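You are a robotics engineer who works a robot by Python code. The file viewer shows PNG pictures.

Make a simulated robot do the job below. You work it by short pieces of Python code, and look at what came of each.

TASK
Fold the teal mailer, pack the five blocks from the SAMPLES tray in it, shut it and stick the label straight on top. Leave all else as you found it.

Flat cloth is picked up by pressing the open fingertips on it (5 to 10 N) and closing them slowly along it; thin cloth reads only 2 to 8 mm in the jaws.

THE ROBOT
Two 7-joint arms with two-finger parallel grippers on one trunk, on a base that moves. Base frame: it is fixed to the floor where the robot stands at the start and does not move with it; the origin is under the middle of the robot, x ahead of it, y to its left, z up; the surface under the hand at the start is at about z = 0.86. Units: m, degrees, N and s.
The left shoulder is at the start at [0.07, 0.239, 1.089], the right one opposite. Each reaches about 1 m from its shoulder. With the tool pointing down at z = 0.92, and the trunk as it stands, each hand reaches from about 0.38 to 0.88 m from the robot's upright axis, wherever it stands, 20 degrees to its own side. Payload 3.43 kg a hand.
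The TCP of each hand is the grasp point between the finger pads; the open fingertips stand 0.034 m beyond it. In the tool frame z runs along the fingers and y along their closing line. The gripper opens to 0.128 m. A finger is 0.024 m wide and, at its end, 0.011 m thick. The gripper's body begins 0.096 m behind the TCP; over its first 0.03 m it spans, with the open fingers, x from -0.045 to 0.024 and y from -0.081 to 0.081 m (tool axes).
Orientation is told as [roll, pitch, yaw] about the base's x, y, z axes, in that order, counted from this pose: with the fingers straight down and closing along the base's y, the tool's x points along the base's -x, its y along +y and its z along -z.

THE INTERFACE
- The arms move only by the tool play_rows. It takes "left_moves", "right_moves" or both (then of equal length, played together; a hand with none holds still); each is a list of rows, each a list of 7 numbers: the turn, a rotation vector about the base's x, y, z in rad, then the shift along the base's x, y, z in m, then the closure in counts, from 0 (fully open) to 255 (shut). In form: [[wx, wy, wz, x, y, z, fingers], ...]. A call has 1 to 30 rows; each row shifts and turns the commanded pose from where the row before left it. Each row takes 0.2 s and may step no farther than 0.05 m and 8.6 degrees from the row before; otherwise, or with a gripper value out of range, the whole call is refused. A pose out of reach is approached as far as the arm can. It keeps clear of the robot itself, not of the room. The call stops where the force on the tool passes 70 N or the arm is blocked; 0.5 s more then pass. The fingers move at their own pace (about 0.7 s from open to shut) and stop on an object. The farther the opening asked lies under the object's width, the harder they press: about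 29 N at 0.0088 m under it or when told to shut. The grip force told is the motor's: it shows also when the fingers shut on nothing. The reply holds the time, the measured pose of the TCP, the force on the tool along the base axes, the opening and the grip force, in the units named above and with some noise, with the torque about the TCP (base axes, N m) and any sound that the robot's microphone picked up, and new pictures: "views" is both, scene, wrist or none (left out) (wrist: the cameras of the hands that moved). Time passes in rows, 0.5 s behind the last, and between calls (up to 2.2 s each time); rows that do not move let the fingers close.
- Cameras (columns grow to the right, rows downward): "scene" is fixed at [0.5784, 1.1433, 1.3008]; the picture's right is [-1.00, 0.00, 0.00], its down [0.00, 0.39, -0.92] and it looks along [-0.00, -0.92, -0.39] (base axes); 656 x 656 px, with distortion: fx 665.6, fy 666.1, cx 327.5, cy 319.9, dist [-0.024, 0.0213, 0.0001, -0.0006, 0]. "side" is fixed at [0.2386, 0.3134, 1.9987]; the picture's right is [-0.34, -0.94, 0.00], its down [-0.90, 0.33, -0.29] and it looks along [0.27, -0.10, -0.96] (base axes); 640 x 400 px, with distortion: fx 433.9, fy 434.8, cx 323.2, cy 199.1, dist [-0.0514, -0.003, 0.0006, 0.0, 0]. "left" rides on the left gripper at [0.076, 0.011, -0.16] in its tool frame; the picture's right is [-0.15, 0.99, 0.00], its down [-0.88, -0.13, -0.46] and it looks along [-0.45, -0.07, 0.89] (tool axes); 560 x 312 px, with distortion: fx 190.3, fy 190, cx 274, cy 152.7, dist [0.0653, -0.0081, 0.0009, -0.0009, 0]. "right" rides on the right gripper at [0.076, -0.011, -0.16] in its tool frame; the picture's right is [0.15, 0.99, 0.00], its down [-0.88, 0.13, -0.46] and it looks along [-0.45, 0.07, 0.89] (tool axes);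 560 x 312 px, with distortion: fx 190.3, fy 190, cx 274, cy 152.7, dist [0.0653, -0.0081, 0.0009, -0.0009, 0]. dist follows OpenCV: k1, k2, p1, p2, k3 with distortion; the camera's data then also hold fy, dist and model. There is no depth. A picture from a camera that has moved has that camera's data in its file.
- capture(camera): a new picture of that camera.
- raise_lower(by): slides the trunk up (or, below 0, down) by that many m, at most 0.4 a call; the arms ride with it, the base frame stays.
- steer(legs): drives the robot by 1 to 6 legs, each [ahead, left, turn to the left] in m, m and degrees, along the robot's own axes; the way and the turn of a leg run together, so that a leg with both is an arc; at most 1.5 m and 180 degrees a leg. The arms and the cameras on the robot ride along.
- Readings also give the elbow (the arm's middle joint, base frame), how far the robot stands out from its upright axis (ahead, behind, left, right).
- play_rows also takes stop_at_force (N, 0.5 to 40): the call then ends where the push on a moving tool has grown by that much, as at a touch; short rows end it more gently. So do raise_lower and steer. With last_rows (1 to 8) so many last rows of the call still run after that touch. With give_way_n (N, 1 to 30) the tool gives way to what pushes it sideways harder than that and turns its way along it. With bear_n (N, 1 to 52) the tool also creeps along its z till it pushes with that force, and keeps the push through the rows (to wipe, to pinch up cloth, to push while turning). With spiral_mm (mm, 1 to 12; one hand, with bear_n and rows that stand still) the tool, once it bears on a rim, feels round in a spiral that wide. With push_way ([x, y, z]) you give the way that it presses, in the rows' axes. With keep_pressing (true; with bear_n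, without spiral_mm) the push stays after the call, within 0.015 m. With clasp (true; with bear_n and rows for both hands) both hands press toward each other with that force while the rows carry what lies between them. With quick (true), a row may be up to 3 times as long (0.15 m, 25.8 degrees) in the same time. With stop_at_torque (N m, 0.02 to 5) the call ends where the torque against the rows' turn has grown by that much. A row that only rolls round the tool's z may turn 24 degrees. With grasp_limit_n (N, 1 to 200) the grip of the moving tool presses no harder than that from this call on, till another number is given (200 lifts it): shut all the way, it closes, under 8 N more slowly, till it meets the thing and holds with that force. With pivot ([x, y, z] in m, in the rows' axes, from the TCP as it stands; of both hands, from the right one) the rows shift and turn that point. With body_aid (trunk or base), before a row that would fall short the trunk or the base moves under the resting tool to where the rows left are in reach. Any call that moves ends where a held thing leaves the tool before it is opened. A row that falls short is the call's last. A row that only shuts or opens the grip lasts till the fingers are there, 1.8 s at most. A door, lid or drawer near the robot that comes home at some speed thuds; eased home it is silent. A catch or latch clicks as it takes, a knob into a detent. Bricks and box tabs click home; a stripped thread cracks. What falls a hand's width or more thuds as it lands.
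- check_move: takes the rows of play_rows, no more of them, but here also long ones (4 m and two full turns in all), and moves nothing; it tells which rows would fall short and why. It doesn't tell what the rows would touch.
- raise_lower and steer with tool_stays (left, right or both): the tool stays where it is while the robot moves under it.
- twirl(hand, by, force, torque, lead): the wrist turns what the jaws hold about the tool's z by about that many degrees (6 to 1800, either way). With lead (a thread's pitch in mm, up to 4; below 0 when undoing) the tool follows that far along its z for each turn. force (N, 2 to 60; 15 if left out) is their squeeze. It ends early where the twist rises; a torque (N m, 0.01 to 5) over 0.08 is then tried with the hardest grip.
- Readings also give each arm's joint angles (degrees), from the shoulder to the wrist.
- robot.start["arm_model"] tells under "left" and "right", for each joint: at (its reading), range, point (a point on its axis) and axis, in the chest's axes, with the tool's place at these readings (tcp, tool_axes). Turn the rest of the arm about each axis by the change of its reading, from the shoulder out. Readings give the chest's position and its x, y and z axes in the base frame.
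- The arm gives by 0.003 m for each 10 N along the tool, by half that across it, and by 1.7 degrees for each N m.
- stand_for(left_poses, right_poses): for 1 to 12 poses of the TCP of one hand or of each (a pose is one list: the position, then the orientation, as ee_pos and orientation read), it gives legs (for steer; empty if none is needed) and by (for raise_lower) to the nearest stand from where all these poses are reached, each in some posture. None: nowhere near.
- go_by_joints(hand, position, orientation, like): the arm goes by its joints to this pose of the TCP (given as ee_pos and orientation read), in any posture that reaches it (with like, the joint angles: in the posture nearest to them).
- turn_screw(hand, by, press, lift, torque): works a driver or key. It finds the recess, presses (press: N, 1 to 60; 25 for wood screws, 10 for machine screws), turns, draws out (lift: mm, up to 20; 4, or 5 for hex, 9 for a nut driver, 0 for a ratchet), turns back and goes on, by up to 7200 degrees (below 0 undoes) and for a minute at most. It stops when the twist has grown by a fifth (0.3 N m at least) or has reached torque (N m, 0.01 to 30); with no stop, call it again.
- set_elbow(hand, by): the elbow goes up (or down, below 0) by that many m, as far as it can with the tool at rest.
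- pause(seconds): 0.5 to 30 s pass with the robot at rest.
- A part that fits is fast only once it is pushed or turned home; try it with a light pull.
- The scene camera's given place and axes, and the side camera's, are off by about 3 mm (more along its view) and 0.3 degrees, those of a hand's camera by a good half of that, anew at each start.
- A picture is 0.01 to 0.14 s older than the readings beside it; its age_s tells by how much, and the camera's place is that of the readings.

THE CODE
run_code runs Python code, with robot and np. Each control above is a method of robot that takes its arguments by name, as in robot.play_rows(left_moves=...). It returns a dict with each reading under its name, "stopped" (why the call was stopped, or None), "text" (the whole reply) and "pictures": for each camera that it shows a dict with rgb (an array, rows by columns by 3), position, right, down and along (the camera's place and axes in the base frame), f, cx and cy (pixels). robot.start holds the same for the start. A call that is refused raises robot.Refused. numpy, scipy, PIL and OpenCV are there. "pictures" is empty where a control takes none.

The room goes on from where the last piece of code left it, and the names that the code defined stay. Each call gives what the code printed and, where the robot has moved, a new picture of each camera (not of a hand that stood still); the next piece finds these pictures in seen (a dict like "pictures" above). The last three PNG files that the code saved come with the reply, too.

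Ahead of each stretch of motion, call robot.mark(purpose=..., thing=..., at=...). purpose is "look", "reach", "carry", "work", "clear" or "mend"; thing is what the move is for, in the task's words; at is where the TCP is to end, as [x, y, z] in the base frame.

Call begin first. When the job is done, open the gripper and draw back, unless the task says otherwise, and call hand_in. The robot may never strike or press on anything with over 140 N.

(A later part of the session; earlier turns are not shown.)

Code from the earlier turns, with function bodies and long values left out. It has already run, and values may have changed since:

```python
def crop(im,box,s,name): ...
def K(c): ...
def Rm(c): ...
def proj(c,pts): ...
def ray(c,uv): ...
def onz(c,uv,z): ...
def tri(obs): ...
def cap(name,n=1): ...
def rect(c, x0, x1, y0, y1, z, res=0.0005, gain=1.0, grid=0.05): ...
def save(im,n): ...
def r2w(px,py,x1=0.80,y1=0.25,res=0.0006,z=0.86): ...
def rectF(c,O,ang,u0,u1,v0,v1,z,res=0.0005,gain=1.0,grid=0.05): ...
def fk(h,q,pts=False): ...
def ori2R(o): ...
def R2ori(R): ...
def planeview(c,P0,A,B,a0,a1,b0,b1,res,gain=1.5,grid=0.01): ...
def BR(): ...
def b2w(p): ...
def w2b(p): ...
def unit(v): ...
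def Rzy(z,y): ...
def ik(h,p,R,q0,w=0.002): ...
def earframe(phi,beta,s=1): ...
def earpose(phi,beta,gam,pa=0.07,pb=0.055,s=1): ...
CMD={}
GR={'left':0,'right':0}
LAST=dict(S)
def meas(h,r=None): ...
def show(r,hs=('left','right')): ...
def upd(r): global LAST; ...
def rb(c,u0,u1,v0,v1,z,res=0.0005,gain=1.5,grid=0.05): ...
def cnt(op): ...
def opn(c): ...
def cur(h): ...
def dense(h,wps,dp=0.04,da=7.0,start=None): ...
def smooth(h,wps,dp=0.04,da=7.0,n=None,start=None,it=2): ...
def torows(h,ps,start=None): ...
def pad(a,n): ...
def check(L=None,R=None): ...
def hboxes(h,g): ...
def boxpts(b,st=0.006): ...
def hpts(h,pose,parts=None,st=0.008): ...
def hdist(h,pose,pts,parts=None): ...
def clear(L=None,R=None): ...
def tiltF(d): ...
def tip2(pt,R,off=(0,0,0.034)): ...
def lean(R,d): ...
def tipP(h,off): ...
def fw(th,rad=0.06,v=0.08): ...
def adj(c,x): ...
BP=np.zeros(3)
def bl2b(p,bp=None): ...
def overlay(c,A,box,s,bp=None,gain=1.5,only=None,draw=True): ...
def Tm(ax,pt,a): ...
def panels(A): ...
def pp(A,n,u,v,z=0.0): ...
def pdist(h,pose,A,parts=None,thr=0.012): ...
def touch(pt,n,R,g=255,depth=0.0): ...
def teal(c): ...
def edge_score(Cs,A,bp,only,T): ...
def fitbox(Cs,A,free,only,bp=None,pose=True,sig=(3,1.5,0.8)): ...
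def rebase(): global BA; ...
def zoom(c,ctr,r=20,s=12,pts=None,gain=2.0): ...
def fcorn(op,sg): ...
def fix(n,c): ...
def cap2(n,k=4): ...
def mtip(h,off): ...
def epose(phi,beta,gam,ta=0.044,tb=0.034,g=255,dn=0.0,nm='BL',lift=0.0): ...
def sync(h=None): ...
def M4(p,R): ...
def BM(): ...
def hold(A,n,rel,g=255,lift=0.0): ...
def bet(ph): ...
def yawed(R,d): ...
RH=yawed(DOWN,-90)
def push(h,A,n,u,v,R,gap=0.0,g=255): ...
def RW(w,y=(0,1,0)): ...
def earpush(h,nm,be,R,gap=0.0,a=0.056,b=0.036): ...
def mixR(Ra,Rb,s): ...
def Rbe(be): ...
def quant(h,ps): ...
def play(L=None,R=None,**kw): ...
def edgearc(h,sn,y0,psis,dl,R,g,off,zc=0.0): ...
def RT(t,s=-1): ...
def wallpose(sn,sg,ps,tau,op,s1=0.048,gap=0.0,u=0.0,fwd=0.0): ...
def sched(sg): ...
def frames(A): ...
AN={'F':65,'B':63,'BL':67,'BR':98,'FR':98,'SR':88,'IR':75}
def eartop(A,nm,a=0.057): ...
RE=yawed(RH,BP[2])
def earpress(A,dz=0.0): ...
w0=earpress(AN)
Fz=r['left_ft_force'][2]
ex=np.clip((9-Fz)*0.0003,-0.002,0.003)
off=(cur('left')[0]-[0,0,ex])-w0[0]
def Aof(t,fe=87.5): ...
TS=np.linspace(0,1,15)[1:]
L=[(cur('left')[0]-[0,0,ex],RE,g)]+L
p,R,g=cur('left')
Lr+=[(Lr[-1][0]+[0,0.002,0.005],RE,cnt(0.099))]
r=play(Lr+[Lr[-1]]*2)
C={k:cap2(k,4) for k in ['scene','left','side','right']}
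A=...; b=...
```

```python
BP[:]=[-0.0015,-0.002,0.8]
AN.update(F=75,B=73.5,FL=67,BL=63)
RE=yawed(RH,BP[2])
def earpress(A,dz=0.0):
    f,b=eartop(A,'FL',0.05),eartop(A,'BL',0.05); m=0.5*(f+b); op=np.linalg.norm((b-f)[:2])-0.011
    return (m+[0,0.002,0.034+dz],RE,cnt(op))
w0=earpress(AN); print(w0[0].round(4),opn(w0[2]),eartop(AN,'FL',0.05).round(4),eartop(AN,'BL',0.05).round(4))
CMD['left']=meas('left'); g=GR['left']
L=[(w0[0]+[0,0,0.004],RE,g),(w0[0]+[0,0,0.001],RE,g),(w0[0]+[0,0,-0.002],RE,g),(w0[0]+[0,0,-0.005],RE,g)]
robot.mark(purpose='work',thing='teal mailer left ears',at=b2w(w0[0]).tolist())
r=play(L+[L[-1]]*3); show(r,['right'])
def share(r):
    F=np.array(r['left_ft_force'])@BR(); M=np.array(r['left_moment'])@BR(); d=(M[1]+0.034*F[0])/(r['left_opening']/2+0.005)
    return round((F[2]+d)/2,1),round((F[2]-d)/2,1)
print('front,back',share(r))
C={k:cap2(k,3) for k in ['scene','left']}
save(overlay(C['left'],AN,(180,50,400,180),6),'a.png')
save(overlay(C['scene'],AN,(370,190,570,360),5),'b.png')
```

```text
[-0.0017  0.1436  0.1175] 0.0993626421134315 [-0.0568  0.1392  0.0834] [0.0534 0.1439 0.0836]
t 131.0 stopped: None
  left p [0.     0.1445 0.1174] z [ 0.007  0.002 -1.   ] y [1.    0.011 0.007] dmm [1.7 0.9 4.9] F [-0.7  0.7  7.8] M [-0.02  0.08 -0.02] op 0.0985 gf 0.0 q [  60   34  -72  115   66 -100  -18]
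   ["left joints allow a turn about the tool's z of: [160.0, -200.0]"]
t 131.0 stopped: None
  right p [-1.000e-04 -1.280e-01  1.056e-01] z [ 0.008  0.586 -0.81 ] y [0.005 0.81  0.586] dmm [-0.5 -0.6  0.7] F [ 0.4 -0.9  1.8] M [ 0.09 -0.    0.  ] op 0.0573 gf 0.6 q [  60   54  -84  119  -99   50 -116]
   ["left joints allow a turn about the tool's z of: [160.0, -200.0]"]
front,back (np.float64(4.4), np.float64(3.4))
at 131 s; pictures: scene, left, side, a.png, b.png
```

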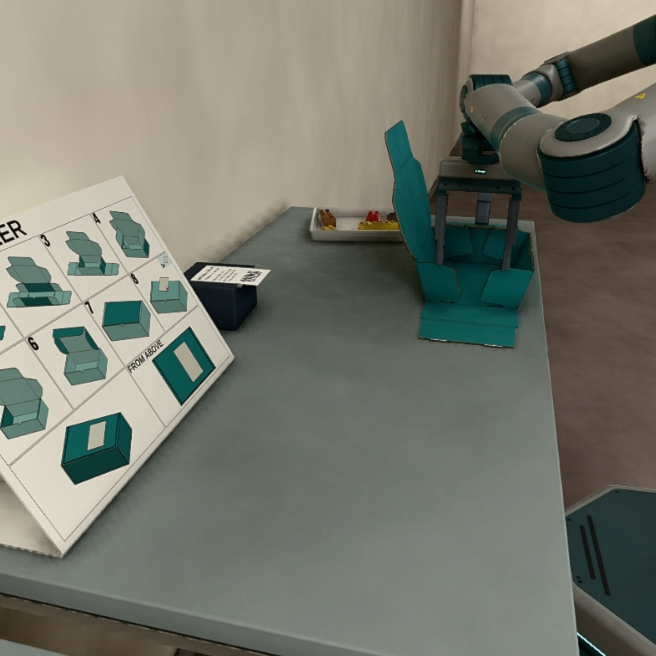

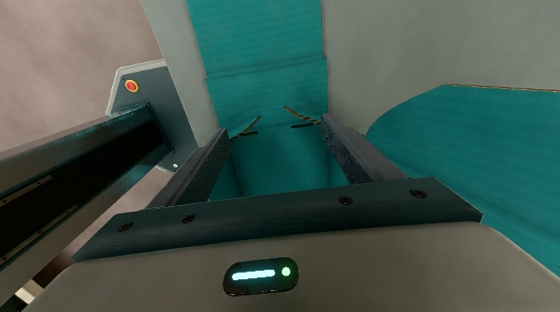

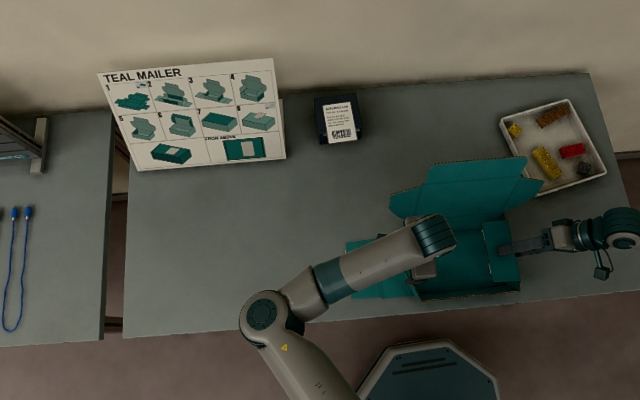

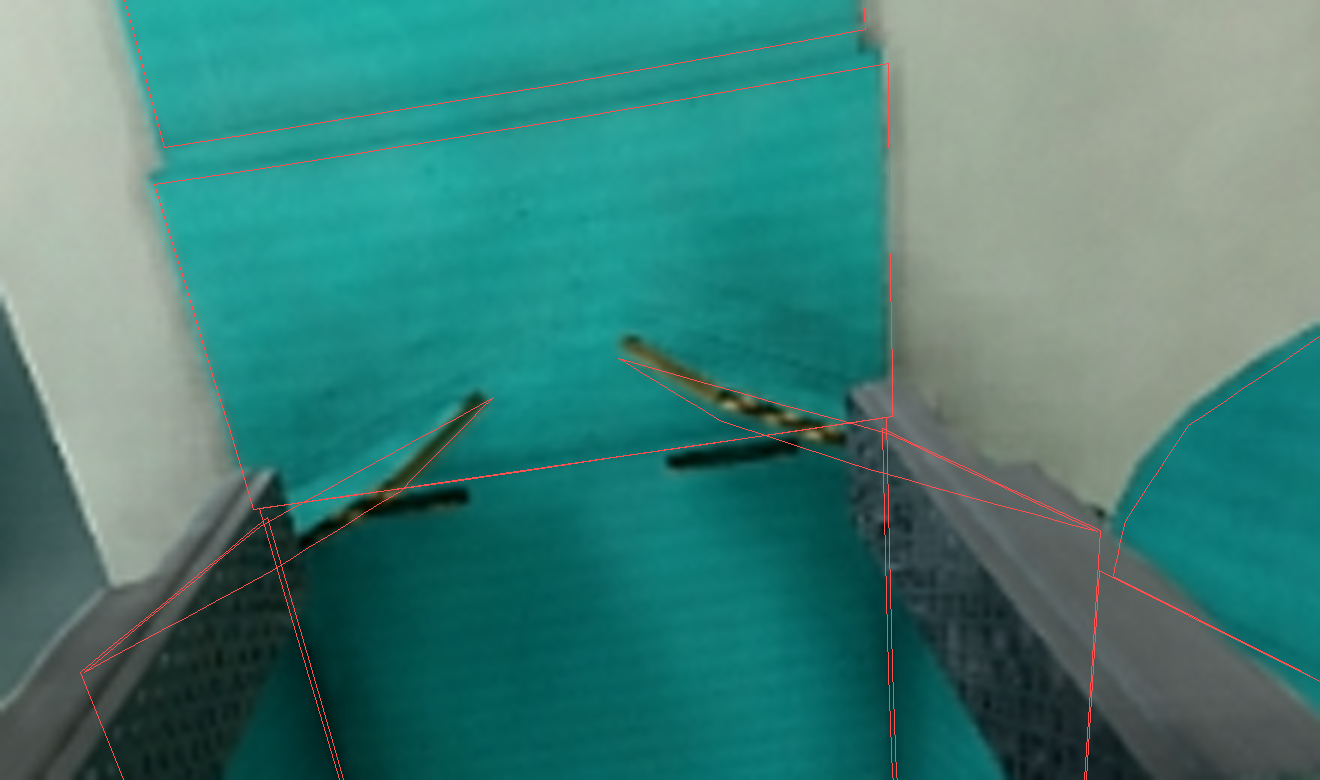

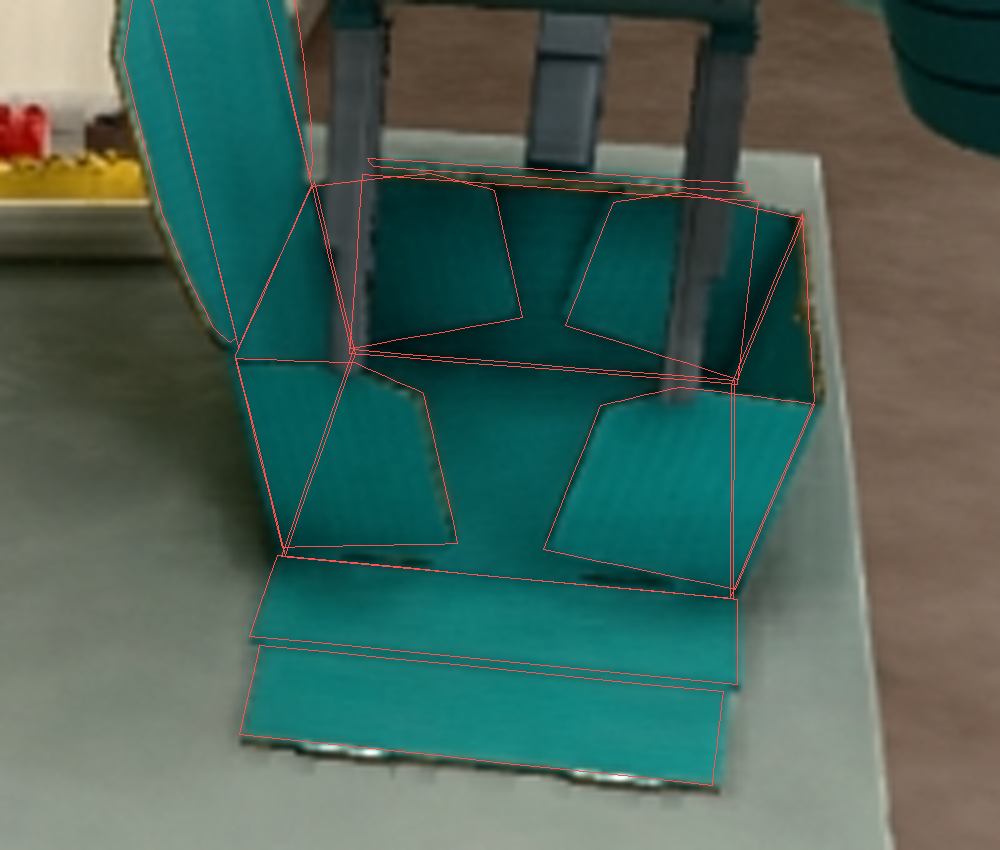

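```python
import inspect
names=[n for n,v in globals().items() if callable(v) and not n.startswith('_') and getattr(v,'__module__',None) in (None,'__main__', globals().get('__name__'))]
print(names)
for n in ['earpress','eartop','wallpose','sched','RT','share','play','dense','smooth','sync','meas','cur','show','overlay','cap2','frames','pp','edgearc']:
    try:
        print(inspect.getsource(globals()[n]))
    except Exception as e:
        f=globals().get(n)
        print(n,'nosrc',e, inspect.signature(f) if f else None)
```

```text
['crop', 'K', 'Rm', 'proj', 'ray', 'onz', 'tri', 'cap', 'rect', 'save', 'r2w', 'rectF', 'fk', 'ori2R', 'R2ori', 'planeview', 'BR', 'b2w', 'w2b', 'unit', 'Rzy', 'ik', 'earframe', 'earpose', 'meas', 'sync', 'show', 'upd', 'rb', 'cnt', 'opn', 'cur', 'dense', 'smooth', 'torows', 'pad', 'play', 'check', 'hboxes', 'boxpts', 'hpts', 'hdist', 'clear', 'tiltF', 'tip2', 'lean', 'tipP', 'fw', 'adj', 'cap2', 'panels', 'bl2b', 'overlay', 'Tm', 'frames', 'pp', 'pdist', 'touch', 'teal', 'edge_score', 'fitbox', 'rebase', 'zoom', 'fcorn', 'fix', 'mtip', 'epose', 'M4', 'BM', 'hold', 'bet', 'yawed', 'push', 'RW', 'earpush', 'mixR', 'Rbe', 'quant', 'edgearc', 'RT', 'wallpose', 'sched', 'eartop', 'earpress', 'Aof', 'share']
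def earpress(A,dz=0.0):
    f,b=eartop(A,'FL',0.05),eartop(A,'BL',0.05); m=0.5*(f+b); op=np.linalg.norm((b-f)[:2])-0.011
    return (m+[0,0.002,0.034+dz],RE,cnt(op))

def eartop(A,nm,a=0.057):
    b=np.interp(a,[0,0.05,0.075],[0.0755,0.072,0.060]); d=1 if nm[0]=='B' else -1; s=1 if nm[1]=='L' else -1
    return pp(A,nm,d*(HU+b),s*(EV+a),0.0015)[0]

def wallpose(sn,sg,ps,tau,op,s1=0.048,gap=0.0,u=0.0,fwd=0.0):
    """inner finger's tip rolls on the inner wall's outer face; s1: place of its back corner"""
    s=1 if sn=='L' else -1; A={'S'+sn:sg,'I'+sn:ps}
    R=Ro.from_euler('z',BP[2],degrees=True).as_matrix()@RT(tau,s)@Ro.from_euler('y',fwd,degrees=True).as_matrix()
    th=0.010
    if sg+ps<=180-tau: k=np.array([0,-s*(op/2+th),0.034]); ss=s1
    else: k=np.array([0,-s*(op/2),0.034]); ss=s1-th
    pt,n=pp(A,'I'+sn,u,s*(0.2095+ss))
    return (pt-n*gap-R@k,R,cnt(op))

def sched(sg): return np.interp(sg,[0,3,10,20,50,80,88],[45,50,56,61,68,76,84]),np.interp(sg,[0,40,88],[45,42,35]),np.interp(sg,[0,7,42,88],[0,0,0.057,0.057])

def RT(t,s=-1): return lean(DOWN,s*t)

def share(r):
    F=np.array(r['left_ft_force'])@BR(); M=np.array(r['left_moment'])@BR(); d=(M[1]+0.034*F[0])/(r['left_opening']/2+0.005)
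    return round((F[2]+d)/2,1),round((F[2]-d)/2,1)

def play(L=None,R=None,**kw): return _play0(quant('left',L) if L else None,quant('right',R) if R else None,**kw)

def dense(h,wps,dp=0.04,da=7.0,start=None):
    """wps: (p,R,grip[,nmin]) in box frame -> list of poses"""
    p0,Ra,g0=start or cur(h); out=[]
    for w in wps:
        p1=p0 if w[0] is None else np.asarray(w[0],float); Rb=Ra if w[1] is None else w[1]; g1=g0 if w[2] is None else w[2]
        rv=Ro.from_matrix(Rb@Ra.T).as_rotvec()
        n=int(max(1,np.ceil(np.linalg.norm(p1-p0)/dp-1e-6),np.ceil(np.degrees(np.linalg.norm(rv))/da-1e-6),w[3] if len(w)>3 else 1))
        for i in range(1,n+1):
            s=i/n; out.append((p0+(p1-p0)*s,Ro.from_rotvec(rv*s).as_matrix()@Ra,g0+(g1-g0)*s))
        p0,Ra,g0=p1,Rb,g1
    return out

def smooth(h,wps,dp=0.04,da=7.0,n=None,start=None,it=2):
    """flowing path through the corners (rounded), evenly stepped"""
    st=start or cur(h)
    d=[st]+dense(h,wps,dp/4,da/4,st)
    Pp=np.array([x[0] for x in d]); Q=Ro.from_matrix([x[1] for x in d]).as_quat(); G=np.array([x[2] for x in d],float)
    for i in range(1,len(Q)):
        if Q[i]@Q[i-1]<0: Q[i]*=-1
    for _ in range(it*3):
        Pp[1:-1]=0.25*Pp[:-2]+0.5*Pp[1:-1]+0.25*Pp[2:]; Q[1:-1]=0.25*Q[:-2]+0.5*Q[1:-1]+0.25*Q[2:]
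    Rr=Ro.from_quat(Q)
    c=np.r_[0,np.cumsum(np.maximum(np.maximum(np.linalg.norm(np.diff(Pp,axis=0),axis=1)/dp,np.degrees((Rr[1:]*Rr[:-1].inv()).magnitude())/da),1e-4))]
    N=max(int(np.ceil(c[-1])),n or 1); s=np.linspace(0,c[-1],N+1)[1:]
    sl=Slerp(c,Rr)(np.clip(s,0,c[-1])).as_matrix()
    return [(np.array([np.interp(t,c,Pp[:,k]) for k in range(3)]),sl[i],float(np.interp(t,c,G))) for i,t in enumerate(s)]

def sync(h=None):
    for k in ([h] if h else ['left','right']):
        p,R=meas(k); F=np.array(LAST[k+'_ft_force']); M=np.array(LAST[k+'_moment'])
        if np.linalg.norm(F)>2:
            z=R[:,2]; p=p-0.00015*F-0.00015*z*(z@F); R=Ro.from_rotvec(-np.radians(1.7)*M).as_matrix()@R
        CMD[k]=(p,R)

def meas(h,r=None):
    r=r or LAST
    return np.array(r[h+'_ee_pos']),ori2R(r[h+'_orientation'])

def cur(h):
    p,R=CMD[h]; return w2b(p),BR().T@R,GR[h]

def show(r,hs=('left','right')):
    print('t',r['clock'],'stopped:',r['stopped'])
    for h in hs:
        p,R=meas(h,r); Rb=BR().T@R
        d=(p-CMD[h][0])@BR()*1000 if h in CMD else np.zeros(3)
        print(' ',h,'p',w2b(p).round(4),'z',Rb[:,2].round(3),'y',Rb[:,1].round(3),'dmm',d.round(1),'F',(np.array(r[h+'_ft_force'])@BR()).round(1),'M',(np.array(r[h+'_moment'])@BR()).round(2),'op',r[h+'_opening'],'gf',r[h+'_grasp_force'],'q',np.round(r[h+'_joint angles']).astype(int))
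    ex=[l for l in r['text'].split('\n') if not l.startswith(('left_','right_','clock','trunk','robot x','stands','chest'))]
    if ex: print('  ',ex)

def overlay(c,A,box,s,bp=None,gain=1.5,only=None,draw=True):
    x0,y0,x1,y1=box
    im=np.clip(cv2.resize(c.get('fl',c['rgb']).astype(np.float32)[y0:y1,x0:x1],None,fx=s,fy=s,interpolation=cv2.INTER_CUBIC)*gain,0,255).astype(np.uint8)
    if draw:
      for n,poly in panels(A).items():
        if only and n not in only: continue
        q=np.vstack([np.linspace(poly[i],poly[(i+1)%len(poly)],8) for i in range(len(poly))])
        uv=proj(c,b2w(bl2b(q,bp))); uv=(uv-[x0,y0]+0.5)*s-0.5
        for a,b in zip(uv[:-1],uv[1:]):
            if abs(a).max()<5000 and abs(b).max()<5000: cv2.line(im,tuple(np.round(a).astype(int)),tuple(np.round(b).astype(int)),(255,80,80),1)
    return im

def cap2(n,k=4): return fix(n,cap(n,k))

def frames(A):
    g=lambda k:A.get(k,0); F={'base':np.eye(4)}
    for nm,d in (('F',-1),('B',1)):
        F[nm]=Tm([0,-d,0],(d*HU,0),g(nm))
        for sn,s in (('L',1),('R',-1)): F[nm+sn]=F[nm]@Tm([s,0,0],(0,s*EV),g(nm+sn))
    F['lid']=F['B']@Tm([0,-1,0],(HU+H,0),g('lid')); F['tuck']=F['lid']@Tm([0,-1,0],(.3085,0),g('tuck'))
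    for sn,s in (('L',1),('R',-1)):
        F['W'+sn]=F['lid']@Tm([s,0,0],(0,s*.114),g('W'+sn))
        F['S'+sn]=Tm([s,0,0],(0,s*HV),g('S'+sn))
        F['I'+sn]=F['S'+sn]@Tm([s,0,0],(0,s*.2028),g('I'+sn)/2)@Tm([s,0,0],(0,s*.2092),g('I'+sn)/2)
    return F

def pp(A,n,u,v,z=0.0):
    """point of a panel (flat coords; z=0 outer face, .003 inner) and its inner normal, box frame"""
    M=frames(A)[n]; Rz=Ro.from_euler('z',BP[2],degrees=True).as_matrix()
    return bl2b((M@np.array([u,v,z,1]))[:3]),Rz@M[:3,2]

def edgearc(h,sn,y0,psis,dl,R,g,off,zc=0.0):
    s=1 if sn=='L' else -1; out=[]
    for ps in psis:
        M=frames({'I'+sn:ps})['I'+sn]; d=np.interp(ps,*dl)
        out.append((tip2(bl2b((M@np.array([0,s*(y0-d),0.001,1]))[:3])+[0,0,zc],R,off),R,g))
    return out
at 131 s; pictures: none, as the robot has not moved
```

```python
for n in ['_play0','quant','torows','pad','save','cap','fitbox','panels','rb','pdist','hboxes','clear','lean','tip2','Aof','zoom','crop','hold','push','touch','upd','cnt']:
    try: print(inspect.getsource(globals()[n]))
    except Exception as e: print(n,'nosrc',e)
print(AN, BP, RE.round(3))
Cs={n:cap2(n,4) for n in ['scene','side','left','right']}
save(overlay(Cs['scene'],AN,(280,230,656,520),3,draw=False),'a')
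save(np.vstack([overlay(Cs['left'],AN,(0,0,560,312),2,draw=False),overlay(Cs['right'],AN,(0,0,560,312),2,draw=False)]),'b')
save(overlay(Cs['side'],AN,(240,80,640,400),3,draw=False),'c')
```

```text
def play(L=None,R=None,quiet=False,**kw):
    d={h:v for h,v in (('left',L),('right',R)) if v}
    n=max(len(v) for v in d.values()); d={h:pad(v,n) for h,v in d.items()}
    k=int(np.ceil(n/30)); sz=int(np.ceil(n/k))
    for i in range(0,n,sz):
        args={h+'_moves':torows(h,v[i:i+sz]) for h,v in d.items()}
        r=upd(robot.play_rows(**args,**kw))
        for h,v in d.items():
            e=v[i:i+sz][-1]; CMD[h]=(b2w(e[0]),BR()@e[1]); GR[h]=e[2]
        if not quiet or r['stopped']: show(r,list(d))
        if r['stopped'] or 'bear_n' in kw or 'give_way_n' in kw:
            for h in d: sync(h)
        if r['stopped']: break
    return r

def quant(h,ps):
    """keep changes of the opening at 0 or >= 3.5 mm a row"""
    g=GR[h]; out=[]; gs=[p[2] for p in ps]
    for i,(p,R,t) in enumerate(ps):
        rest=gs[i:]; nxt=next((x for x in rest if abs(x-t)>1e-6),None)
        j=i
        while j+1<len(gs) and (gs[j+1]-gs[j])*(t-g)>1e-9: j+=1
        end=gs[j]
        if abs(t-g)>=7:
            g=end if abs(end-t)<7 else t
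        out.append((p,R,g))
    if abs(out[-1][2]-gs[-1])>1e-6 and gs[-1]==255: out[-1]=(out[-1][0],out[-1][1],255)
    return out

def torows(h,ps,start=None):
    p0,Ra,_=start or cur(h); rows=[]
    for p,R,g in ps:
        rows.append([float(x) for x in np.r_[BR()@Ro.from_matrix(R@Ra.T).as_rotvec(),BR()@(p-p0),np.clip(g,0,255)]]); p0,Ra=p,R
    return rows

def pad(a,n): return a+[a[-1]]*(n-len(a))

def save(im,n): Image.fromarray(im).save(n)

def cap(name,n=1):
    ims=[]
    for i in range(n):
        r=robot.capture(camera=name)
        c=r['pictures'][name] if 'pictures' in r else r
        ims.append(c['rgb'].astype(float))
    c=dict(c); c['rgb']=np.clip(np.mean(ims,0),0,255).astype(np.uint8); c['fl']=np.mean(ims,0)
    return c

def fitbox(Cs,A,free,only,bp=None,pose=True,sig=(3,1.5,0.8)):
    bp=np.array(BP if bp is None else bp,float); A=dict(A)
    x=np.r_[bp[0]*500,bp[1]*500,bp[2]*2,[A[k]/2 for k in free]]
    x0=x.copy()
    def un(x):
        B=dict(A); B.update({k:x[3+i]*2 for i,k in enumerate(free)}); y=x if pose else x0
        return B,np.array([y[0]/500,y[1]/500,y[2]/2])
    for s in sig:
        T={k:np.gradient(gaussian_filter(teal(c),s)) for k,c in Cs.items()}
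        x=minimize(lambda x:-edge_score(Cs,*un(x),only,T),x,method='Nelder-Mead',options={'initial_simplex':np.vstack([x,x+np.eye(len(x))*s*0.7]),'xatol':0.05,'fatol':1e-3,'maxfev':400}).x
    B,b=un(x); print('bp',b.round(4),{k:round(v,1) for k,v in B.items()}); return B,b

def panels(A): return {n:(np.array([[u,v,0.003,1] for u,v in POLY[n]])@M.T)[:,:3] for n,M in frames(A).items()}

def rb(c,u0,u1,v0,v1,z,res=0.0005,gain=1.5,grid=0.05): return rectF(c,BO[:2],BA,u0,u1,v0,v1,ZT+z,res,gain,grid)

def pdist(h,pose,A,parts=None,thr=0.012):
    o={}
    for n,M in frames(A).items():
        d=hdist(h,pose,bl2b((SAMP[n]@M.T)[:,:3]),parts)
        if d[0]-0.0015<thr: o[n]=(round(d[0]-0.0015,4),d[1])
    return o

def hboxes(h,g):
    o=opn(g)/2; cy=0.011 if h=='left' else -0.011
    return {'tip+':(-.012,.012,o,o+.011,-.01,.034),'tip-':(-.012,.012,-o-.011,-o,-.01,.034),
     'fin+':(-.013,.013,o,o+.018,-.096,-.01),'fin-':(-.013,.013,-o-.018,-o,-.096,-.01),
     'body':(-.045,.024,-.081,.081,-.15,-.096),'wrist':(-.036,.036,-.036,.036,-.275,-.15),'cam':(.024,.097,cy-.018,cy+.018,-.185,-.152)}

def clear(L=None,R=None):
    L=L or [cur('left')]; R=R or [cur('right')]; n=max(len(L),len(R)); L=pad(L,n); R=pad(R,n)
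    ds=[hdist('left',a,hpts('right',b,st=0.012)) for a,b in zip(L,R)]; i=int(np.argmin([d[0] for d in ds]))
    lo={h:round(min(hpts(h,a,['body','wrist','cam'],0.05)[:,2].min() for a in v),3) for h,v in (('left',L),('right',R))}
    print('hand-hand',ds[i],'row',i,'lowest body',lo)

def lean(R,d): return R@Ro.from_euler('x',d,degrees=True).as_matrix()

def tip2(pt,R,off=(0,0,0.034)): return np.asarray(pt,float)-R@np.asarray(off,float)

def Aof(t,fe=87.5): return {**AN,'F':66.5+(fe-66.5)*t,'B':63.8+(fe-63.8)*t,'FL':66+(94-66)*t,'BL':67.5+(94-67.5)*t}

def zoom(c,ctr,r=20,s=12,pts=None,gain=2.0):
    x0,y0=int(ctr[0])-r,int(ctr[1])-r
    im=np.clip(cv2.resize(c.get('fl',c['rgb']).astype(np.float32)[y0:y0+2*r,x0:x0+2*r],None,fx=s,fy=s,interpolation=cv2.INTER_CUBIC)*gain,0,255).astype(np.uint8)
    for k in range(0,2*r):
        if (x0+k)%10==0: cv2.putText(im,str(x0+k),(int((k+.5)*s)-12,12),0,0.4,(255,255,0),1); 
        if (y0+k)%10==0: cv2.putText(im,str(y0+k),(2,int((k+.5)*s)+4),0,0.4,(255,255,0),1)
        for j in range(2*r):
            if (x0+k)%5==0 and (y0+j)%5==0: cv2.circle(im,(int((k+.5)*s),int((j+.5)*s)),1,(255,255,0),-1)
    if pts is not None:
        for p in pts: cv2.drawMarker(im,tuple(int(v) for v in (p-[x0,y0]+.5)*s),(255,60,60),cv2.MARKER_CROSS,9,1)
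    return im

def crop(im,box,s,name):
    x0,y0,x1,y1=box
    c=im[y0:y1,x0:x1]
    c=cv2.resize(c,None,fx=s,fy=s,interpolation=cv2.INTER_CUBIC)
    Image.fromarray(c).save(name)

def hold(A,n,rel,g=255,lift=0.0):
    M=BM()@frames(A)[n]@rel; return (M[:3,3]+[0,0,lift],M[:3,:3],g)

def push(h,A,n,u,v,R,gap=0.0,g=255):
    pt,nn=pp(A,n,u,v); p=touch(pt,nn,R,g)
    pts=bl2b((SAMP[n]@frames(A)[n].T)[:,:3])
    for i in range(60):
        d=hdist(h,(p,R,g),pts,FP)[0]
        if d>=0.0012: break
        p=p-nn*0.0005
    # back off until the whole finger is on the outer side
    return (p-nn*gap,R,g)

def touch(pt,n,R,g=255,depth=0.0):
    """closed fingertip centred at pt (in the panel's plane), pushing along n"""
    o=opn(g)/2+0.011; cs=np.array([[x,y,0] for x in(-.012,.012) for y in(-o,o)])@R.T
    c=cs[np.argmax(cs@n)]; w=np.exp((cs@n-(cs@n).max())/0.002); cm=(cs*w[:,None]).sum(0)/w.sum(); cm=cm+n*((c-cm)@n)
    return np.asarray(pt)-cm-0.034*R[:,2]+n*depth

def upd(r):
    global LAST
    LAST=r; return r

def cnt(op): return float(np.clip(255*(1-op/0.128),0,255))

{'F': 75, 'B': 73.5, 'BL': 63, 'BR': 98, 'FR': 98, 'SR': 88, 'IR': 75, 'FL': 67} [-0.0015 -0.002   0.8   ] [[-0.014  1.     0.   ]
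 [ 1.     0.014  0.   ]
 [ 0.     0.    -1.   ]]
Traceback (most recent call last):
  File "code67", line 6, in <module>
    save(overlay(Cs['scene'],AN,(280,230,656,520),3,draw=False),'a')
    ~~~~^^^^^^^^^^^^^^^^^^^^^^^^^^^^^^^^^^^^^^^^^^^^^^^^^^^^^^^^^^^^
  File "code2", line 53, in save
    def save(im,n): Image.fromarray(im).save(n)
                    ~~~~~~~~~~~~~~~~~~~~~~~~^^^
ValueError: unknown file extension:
at 131 s; pictures: none, as the robot has not moved
```

```python
save(overlay(Cs['scene'],AN,(280,230,656,520),3,draw=False),'a.png')
save(np.vstack([overlay(Cs['left'],AN,(0,0,560,312),2,draw=False),overlay(Cs['right'],AN,(0,0,560,312),2,draw=False)]),'b.png')
save(overlay(Cs['side'],AN,(240,80,640,400),3,draw=False),'c.png')
show(LAST); print(cur('left'),cur('right'))
```

```text
t 131.0 stopped: None
  left p [0.     0.1445 0.1174] z [ 0.007  0.002 -1.   ] y [1.    0.011 0.007] dmm [1.7 0.9 4.9] F [-0.7  0.7  7.8] M [-0.02  0.08 -0.02] op 0.0985 gf 0.0 q [  60   34  -72  115   66 -100  -18]
  right p [-1.000e-04 -1.280e-01  1.056e-01] z [ 0.008  0.586 -0.81 ] y [0.005 0.81  0.586] dmm [-0.5 -0.6  0.7] F [ 0.4 -0.9  1.8] M [ 0.09 -0.    0.  ] op 0.0573 gf 0.6 q [  60   54  -84  119  -99   50 -116]
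   ["left joints allow a turn about the tool's z of: [160.0, -200.0]"]
(array([-0.00171258,  0.14358195,  0.11251592]), array([[-0.01396218,  0.99990252,  0.        ],
       [ 0.99990252,  0.01396218,  0.        ],
       [ 0.        ,  0.        , -1.        ]]), 57.7734375) (array([ 0.00039066, -0.12738685,  0.10488851]), array([[-0.99993031,  0.0040623 ,  0.01108477],
       [ 0.00979214,  0.80987015,  0.58652745],
       [-0.00659458,  0.58659512, -0.80985349]]), 141.4453125)
at 131 s; pictures: a.png, b.png, c.png
```

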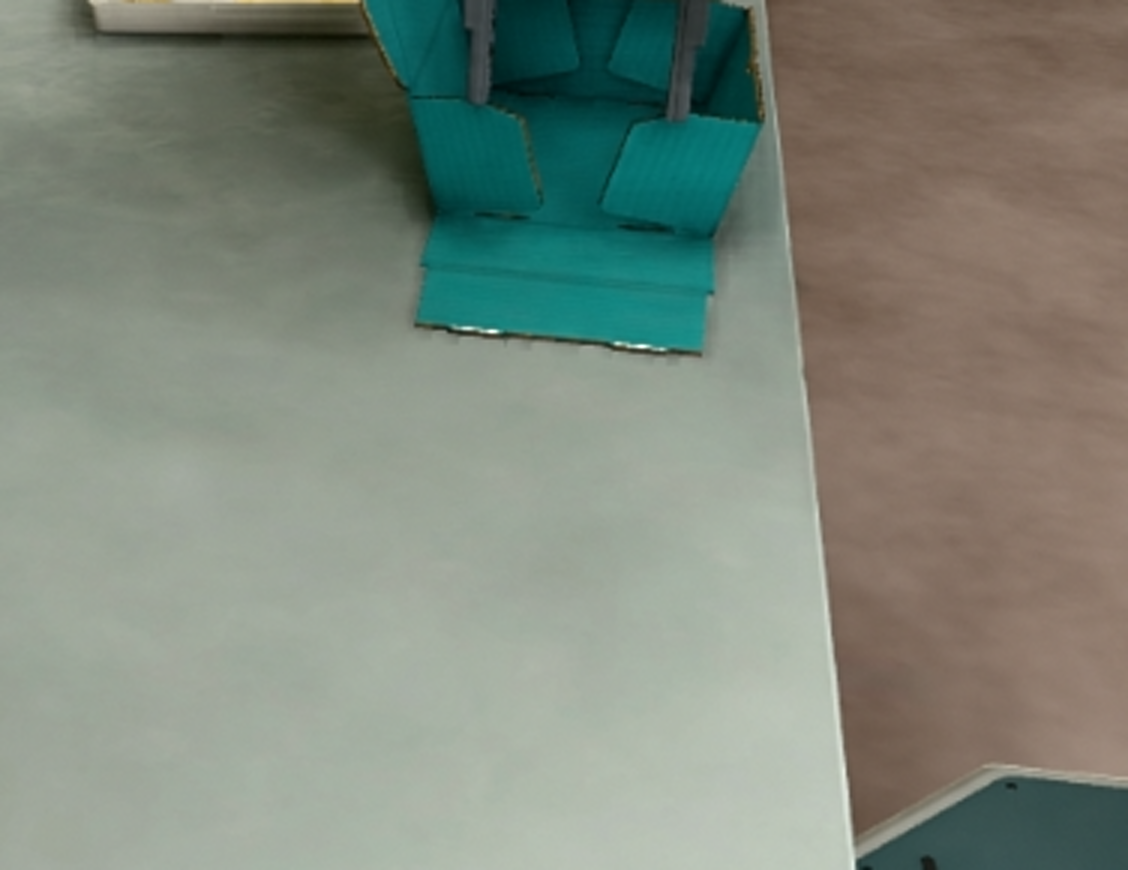

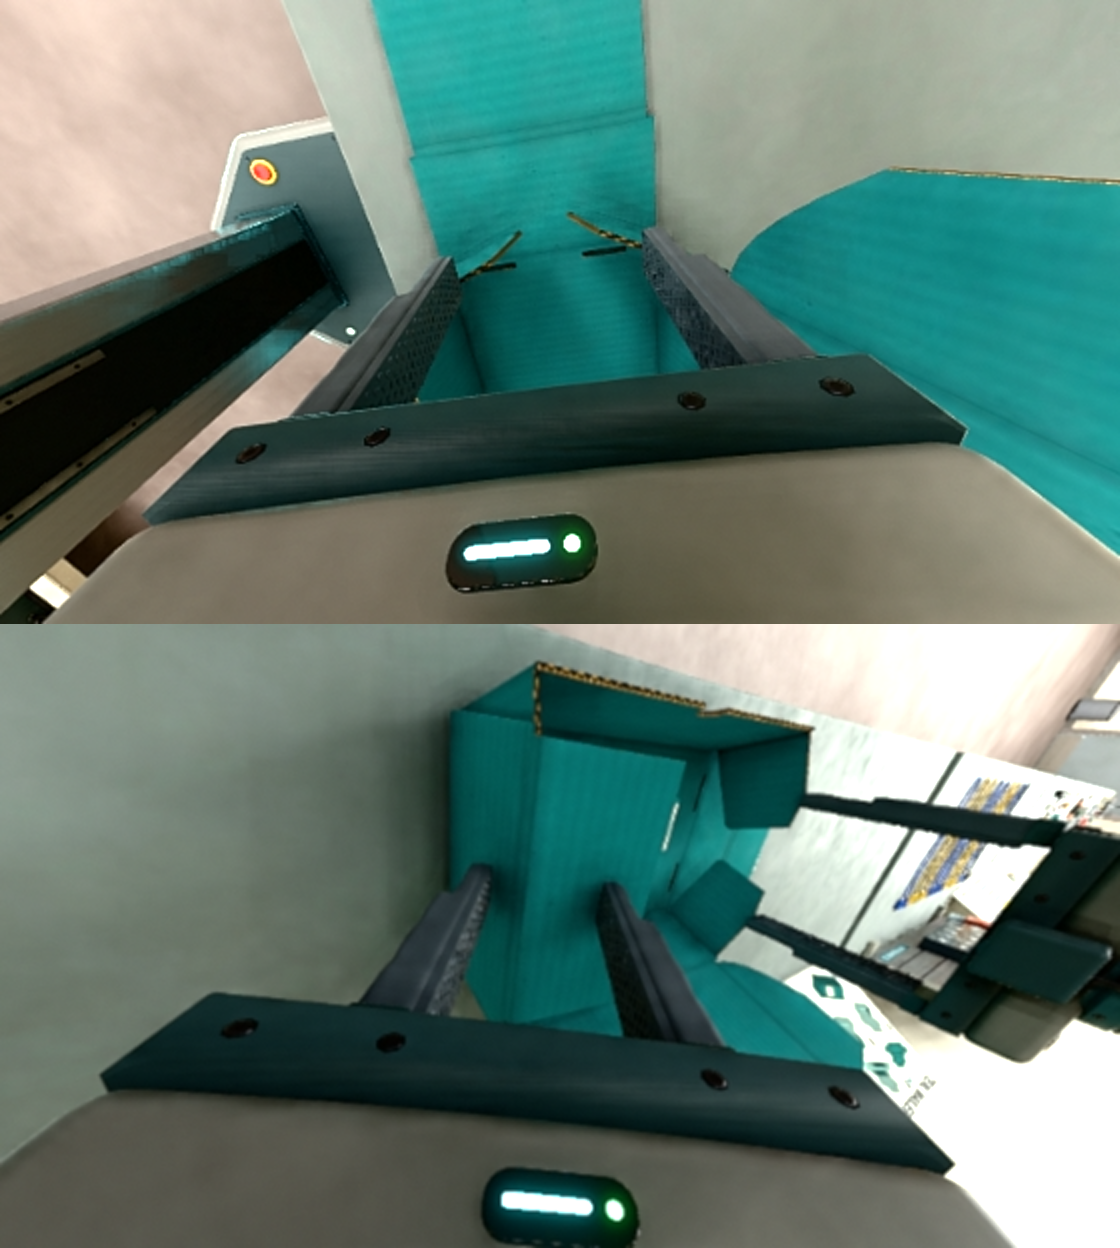

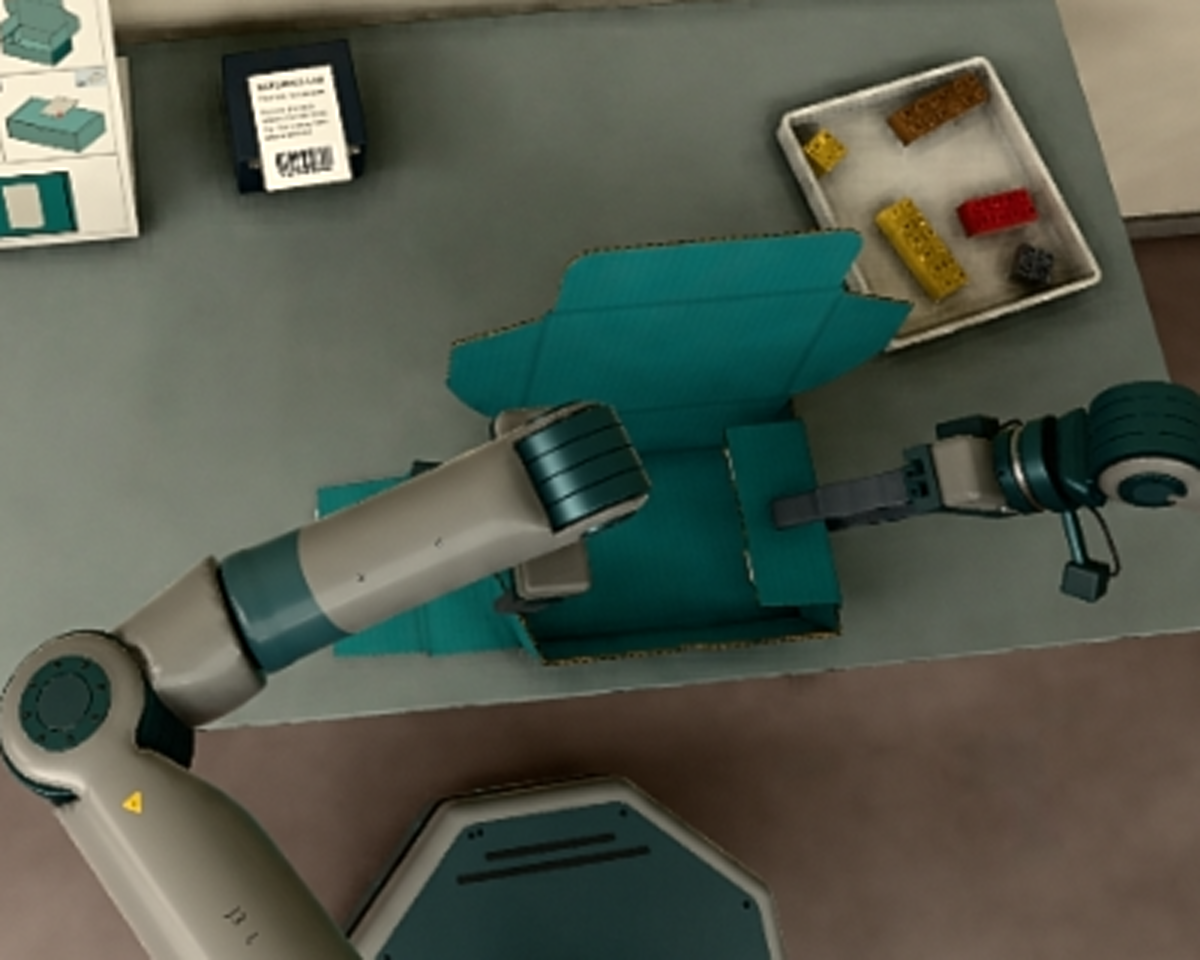

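```python
A0=dict(AN); A1={**AN,'F':87.5,'B':87.5,'FL':82,'BL':82}
def mixA(A,B,t): return {k:A.get(k,0)+(B.get(k,0)-A.get(k,0))*t for k in set(A)|set(B)}
for t in np.linspace(0,1,6):
    A=mixA(A0,A1,t); e=earpress(A); print(round(t,1),e[0].round(4),round(opn(e[2]),4),eartop(A,'FL',0.05).round(4),eartop(A,'BL',0.05).round(4))
print(w0[0], opn(GR['left']))
save(overlay(Cs['scene'],AN,(380,170,560,370),5),'a.png')
```

```text
0.0 [-0.0017  0.1436  0.1175] 0.0994 [-0.0568  0.1392  0.0834] [0.0534 0.1439 0.0836]
0.2 [-0.0021  0.1409  0.1166] 0.0895 [-0.0523  0.1369  0.0824] [0.0481 0.1409 0.0828]
0.4 [-0.0025  0.1381  0.1154] 0.08 [-0.048   0.1345  0.0812] [0.043  0.1377 0.0816]
0.6 [-0.0028  0.1352  0.1139] 0.071 [-0.0438  0.132   0.0797] [0.0382 0.1345 0.08  ]
0.8 [-0.0031  0.1324  0.1121] 0.0625 [-0.0398  0.1295  0.078 ] [0.0337 0.1312 0.0782]
1.0 [-0.0033  0.1294  0.1101] 0.0545 [-0.036   0.127   0.0761] [0.0294 0.1279 0.0761]
[-0.00171258  0.14358195  0.11751592] 0.099
at 131 s; pictures: a.png
```

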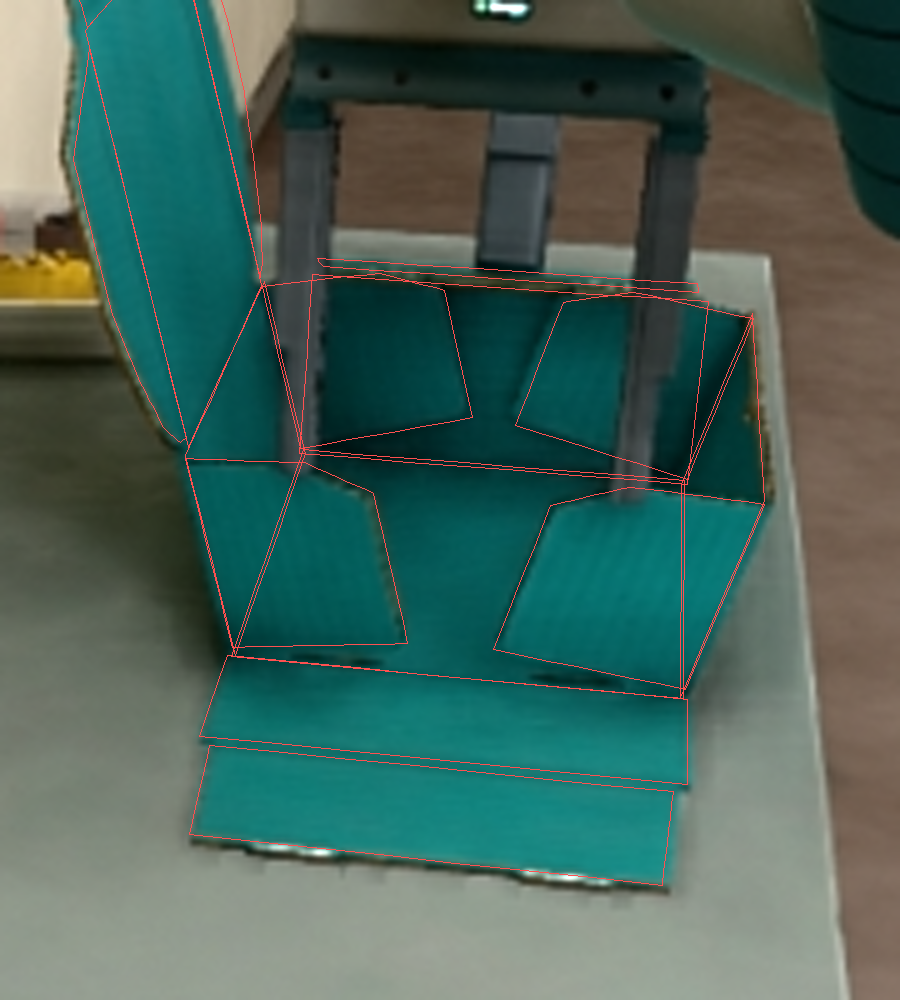

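```python
ps=[]
e=earpress(A0,-0.007); ps.append((e[0],RE,GR['left']))
for t in np.linspace(0,1,9)[1:]:
    e=earpress(mixA(A0,A1,t),-0.007); ps.append(e)
ps+= [ps[-1]]*2
robot.mark(purpose='work',thing='front and back walls of the mailer (by their ears)',at=list(map(float,b2w(ps[-1][0]))))
r=play(L=ps); print(share(r)); show(r,['right'])
Cs={n:cap2(n,4) for n in ['scene','side','left','right']}
AN2,_=fitbox({k:Cs[k] for k in ['scene','side','right']},A1,['F','B','FL','BL'],['F','B','FL','BL','lid','WL'],pose=False)
save(overlay(Cs['scene'],AN2,(380,170,560,370),5),'a.png')
save(np.vstack([overlay(Cs['left'],AN2,(0,0,560,312),2,draw=False),overlay(Cs['right'],AN2,(0,0,560,312),2,draw=False)]),'b.png')
```

```text
t 133.3 stopped: None
  left p [-0.0013  0.1317  0.1093] z [ 0.007  0.004 -1.   ] y [1.    0.011 0.007] dmm [2.  2.3 6.2] F [-0.4  3.2 14.9] M [ 0.08 -0.01  0.01] op 0.053 gf 0.1 q [  59   32  -73  115   66 -100  -16]
   ["left joints allow a turn about the tool's z of: [160.0, -190.0]"]
(np.float64(7.1), np.float64(7.8))
t 133.3 stopped: None
  right p [-1.000e-04 -1.279e-01  1.057e-01] z [ 0.009  0.586 -0.81 ] y [0.006 0.81  0.586] dmm [-0.5 -0.5  0.8] F [0.9 0.1 2.1] M [ 0.05  0.01 -0.05] op 0.0573 gf 0.2 q [  60   54  -84  119  -99   50 -116]
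   ["left joints allow a turn about the tool's z of: [160.0, -190.0]"]
bp [-0.0015 -0.002   0.8   ] {'F': np.float64(88.8), 'B': np.float64(86.1), 'BL': np.float64(79.1), 'BR': 98, 'FR': 98, 'SR': 88, 'IR': 75, 'FL': np.float64(79.2)}
at 133 s; pictures: scene, left, side, a.png, b.png
```

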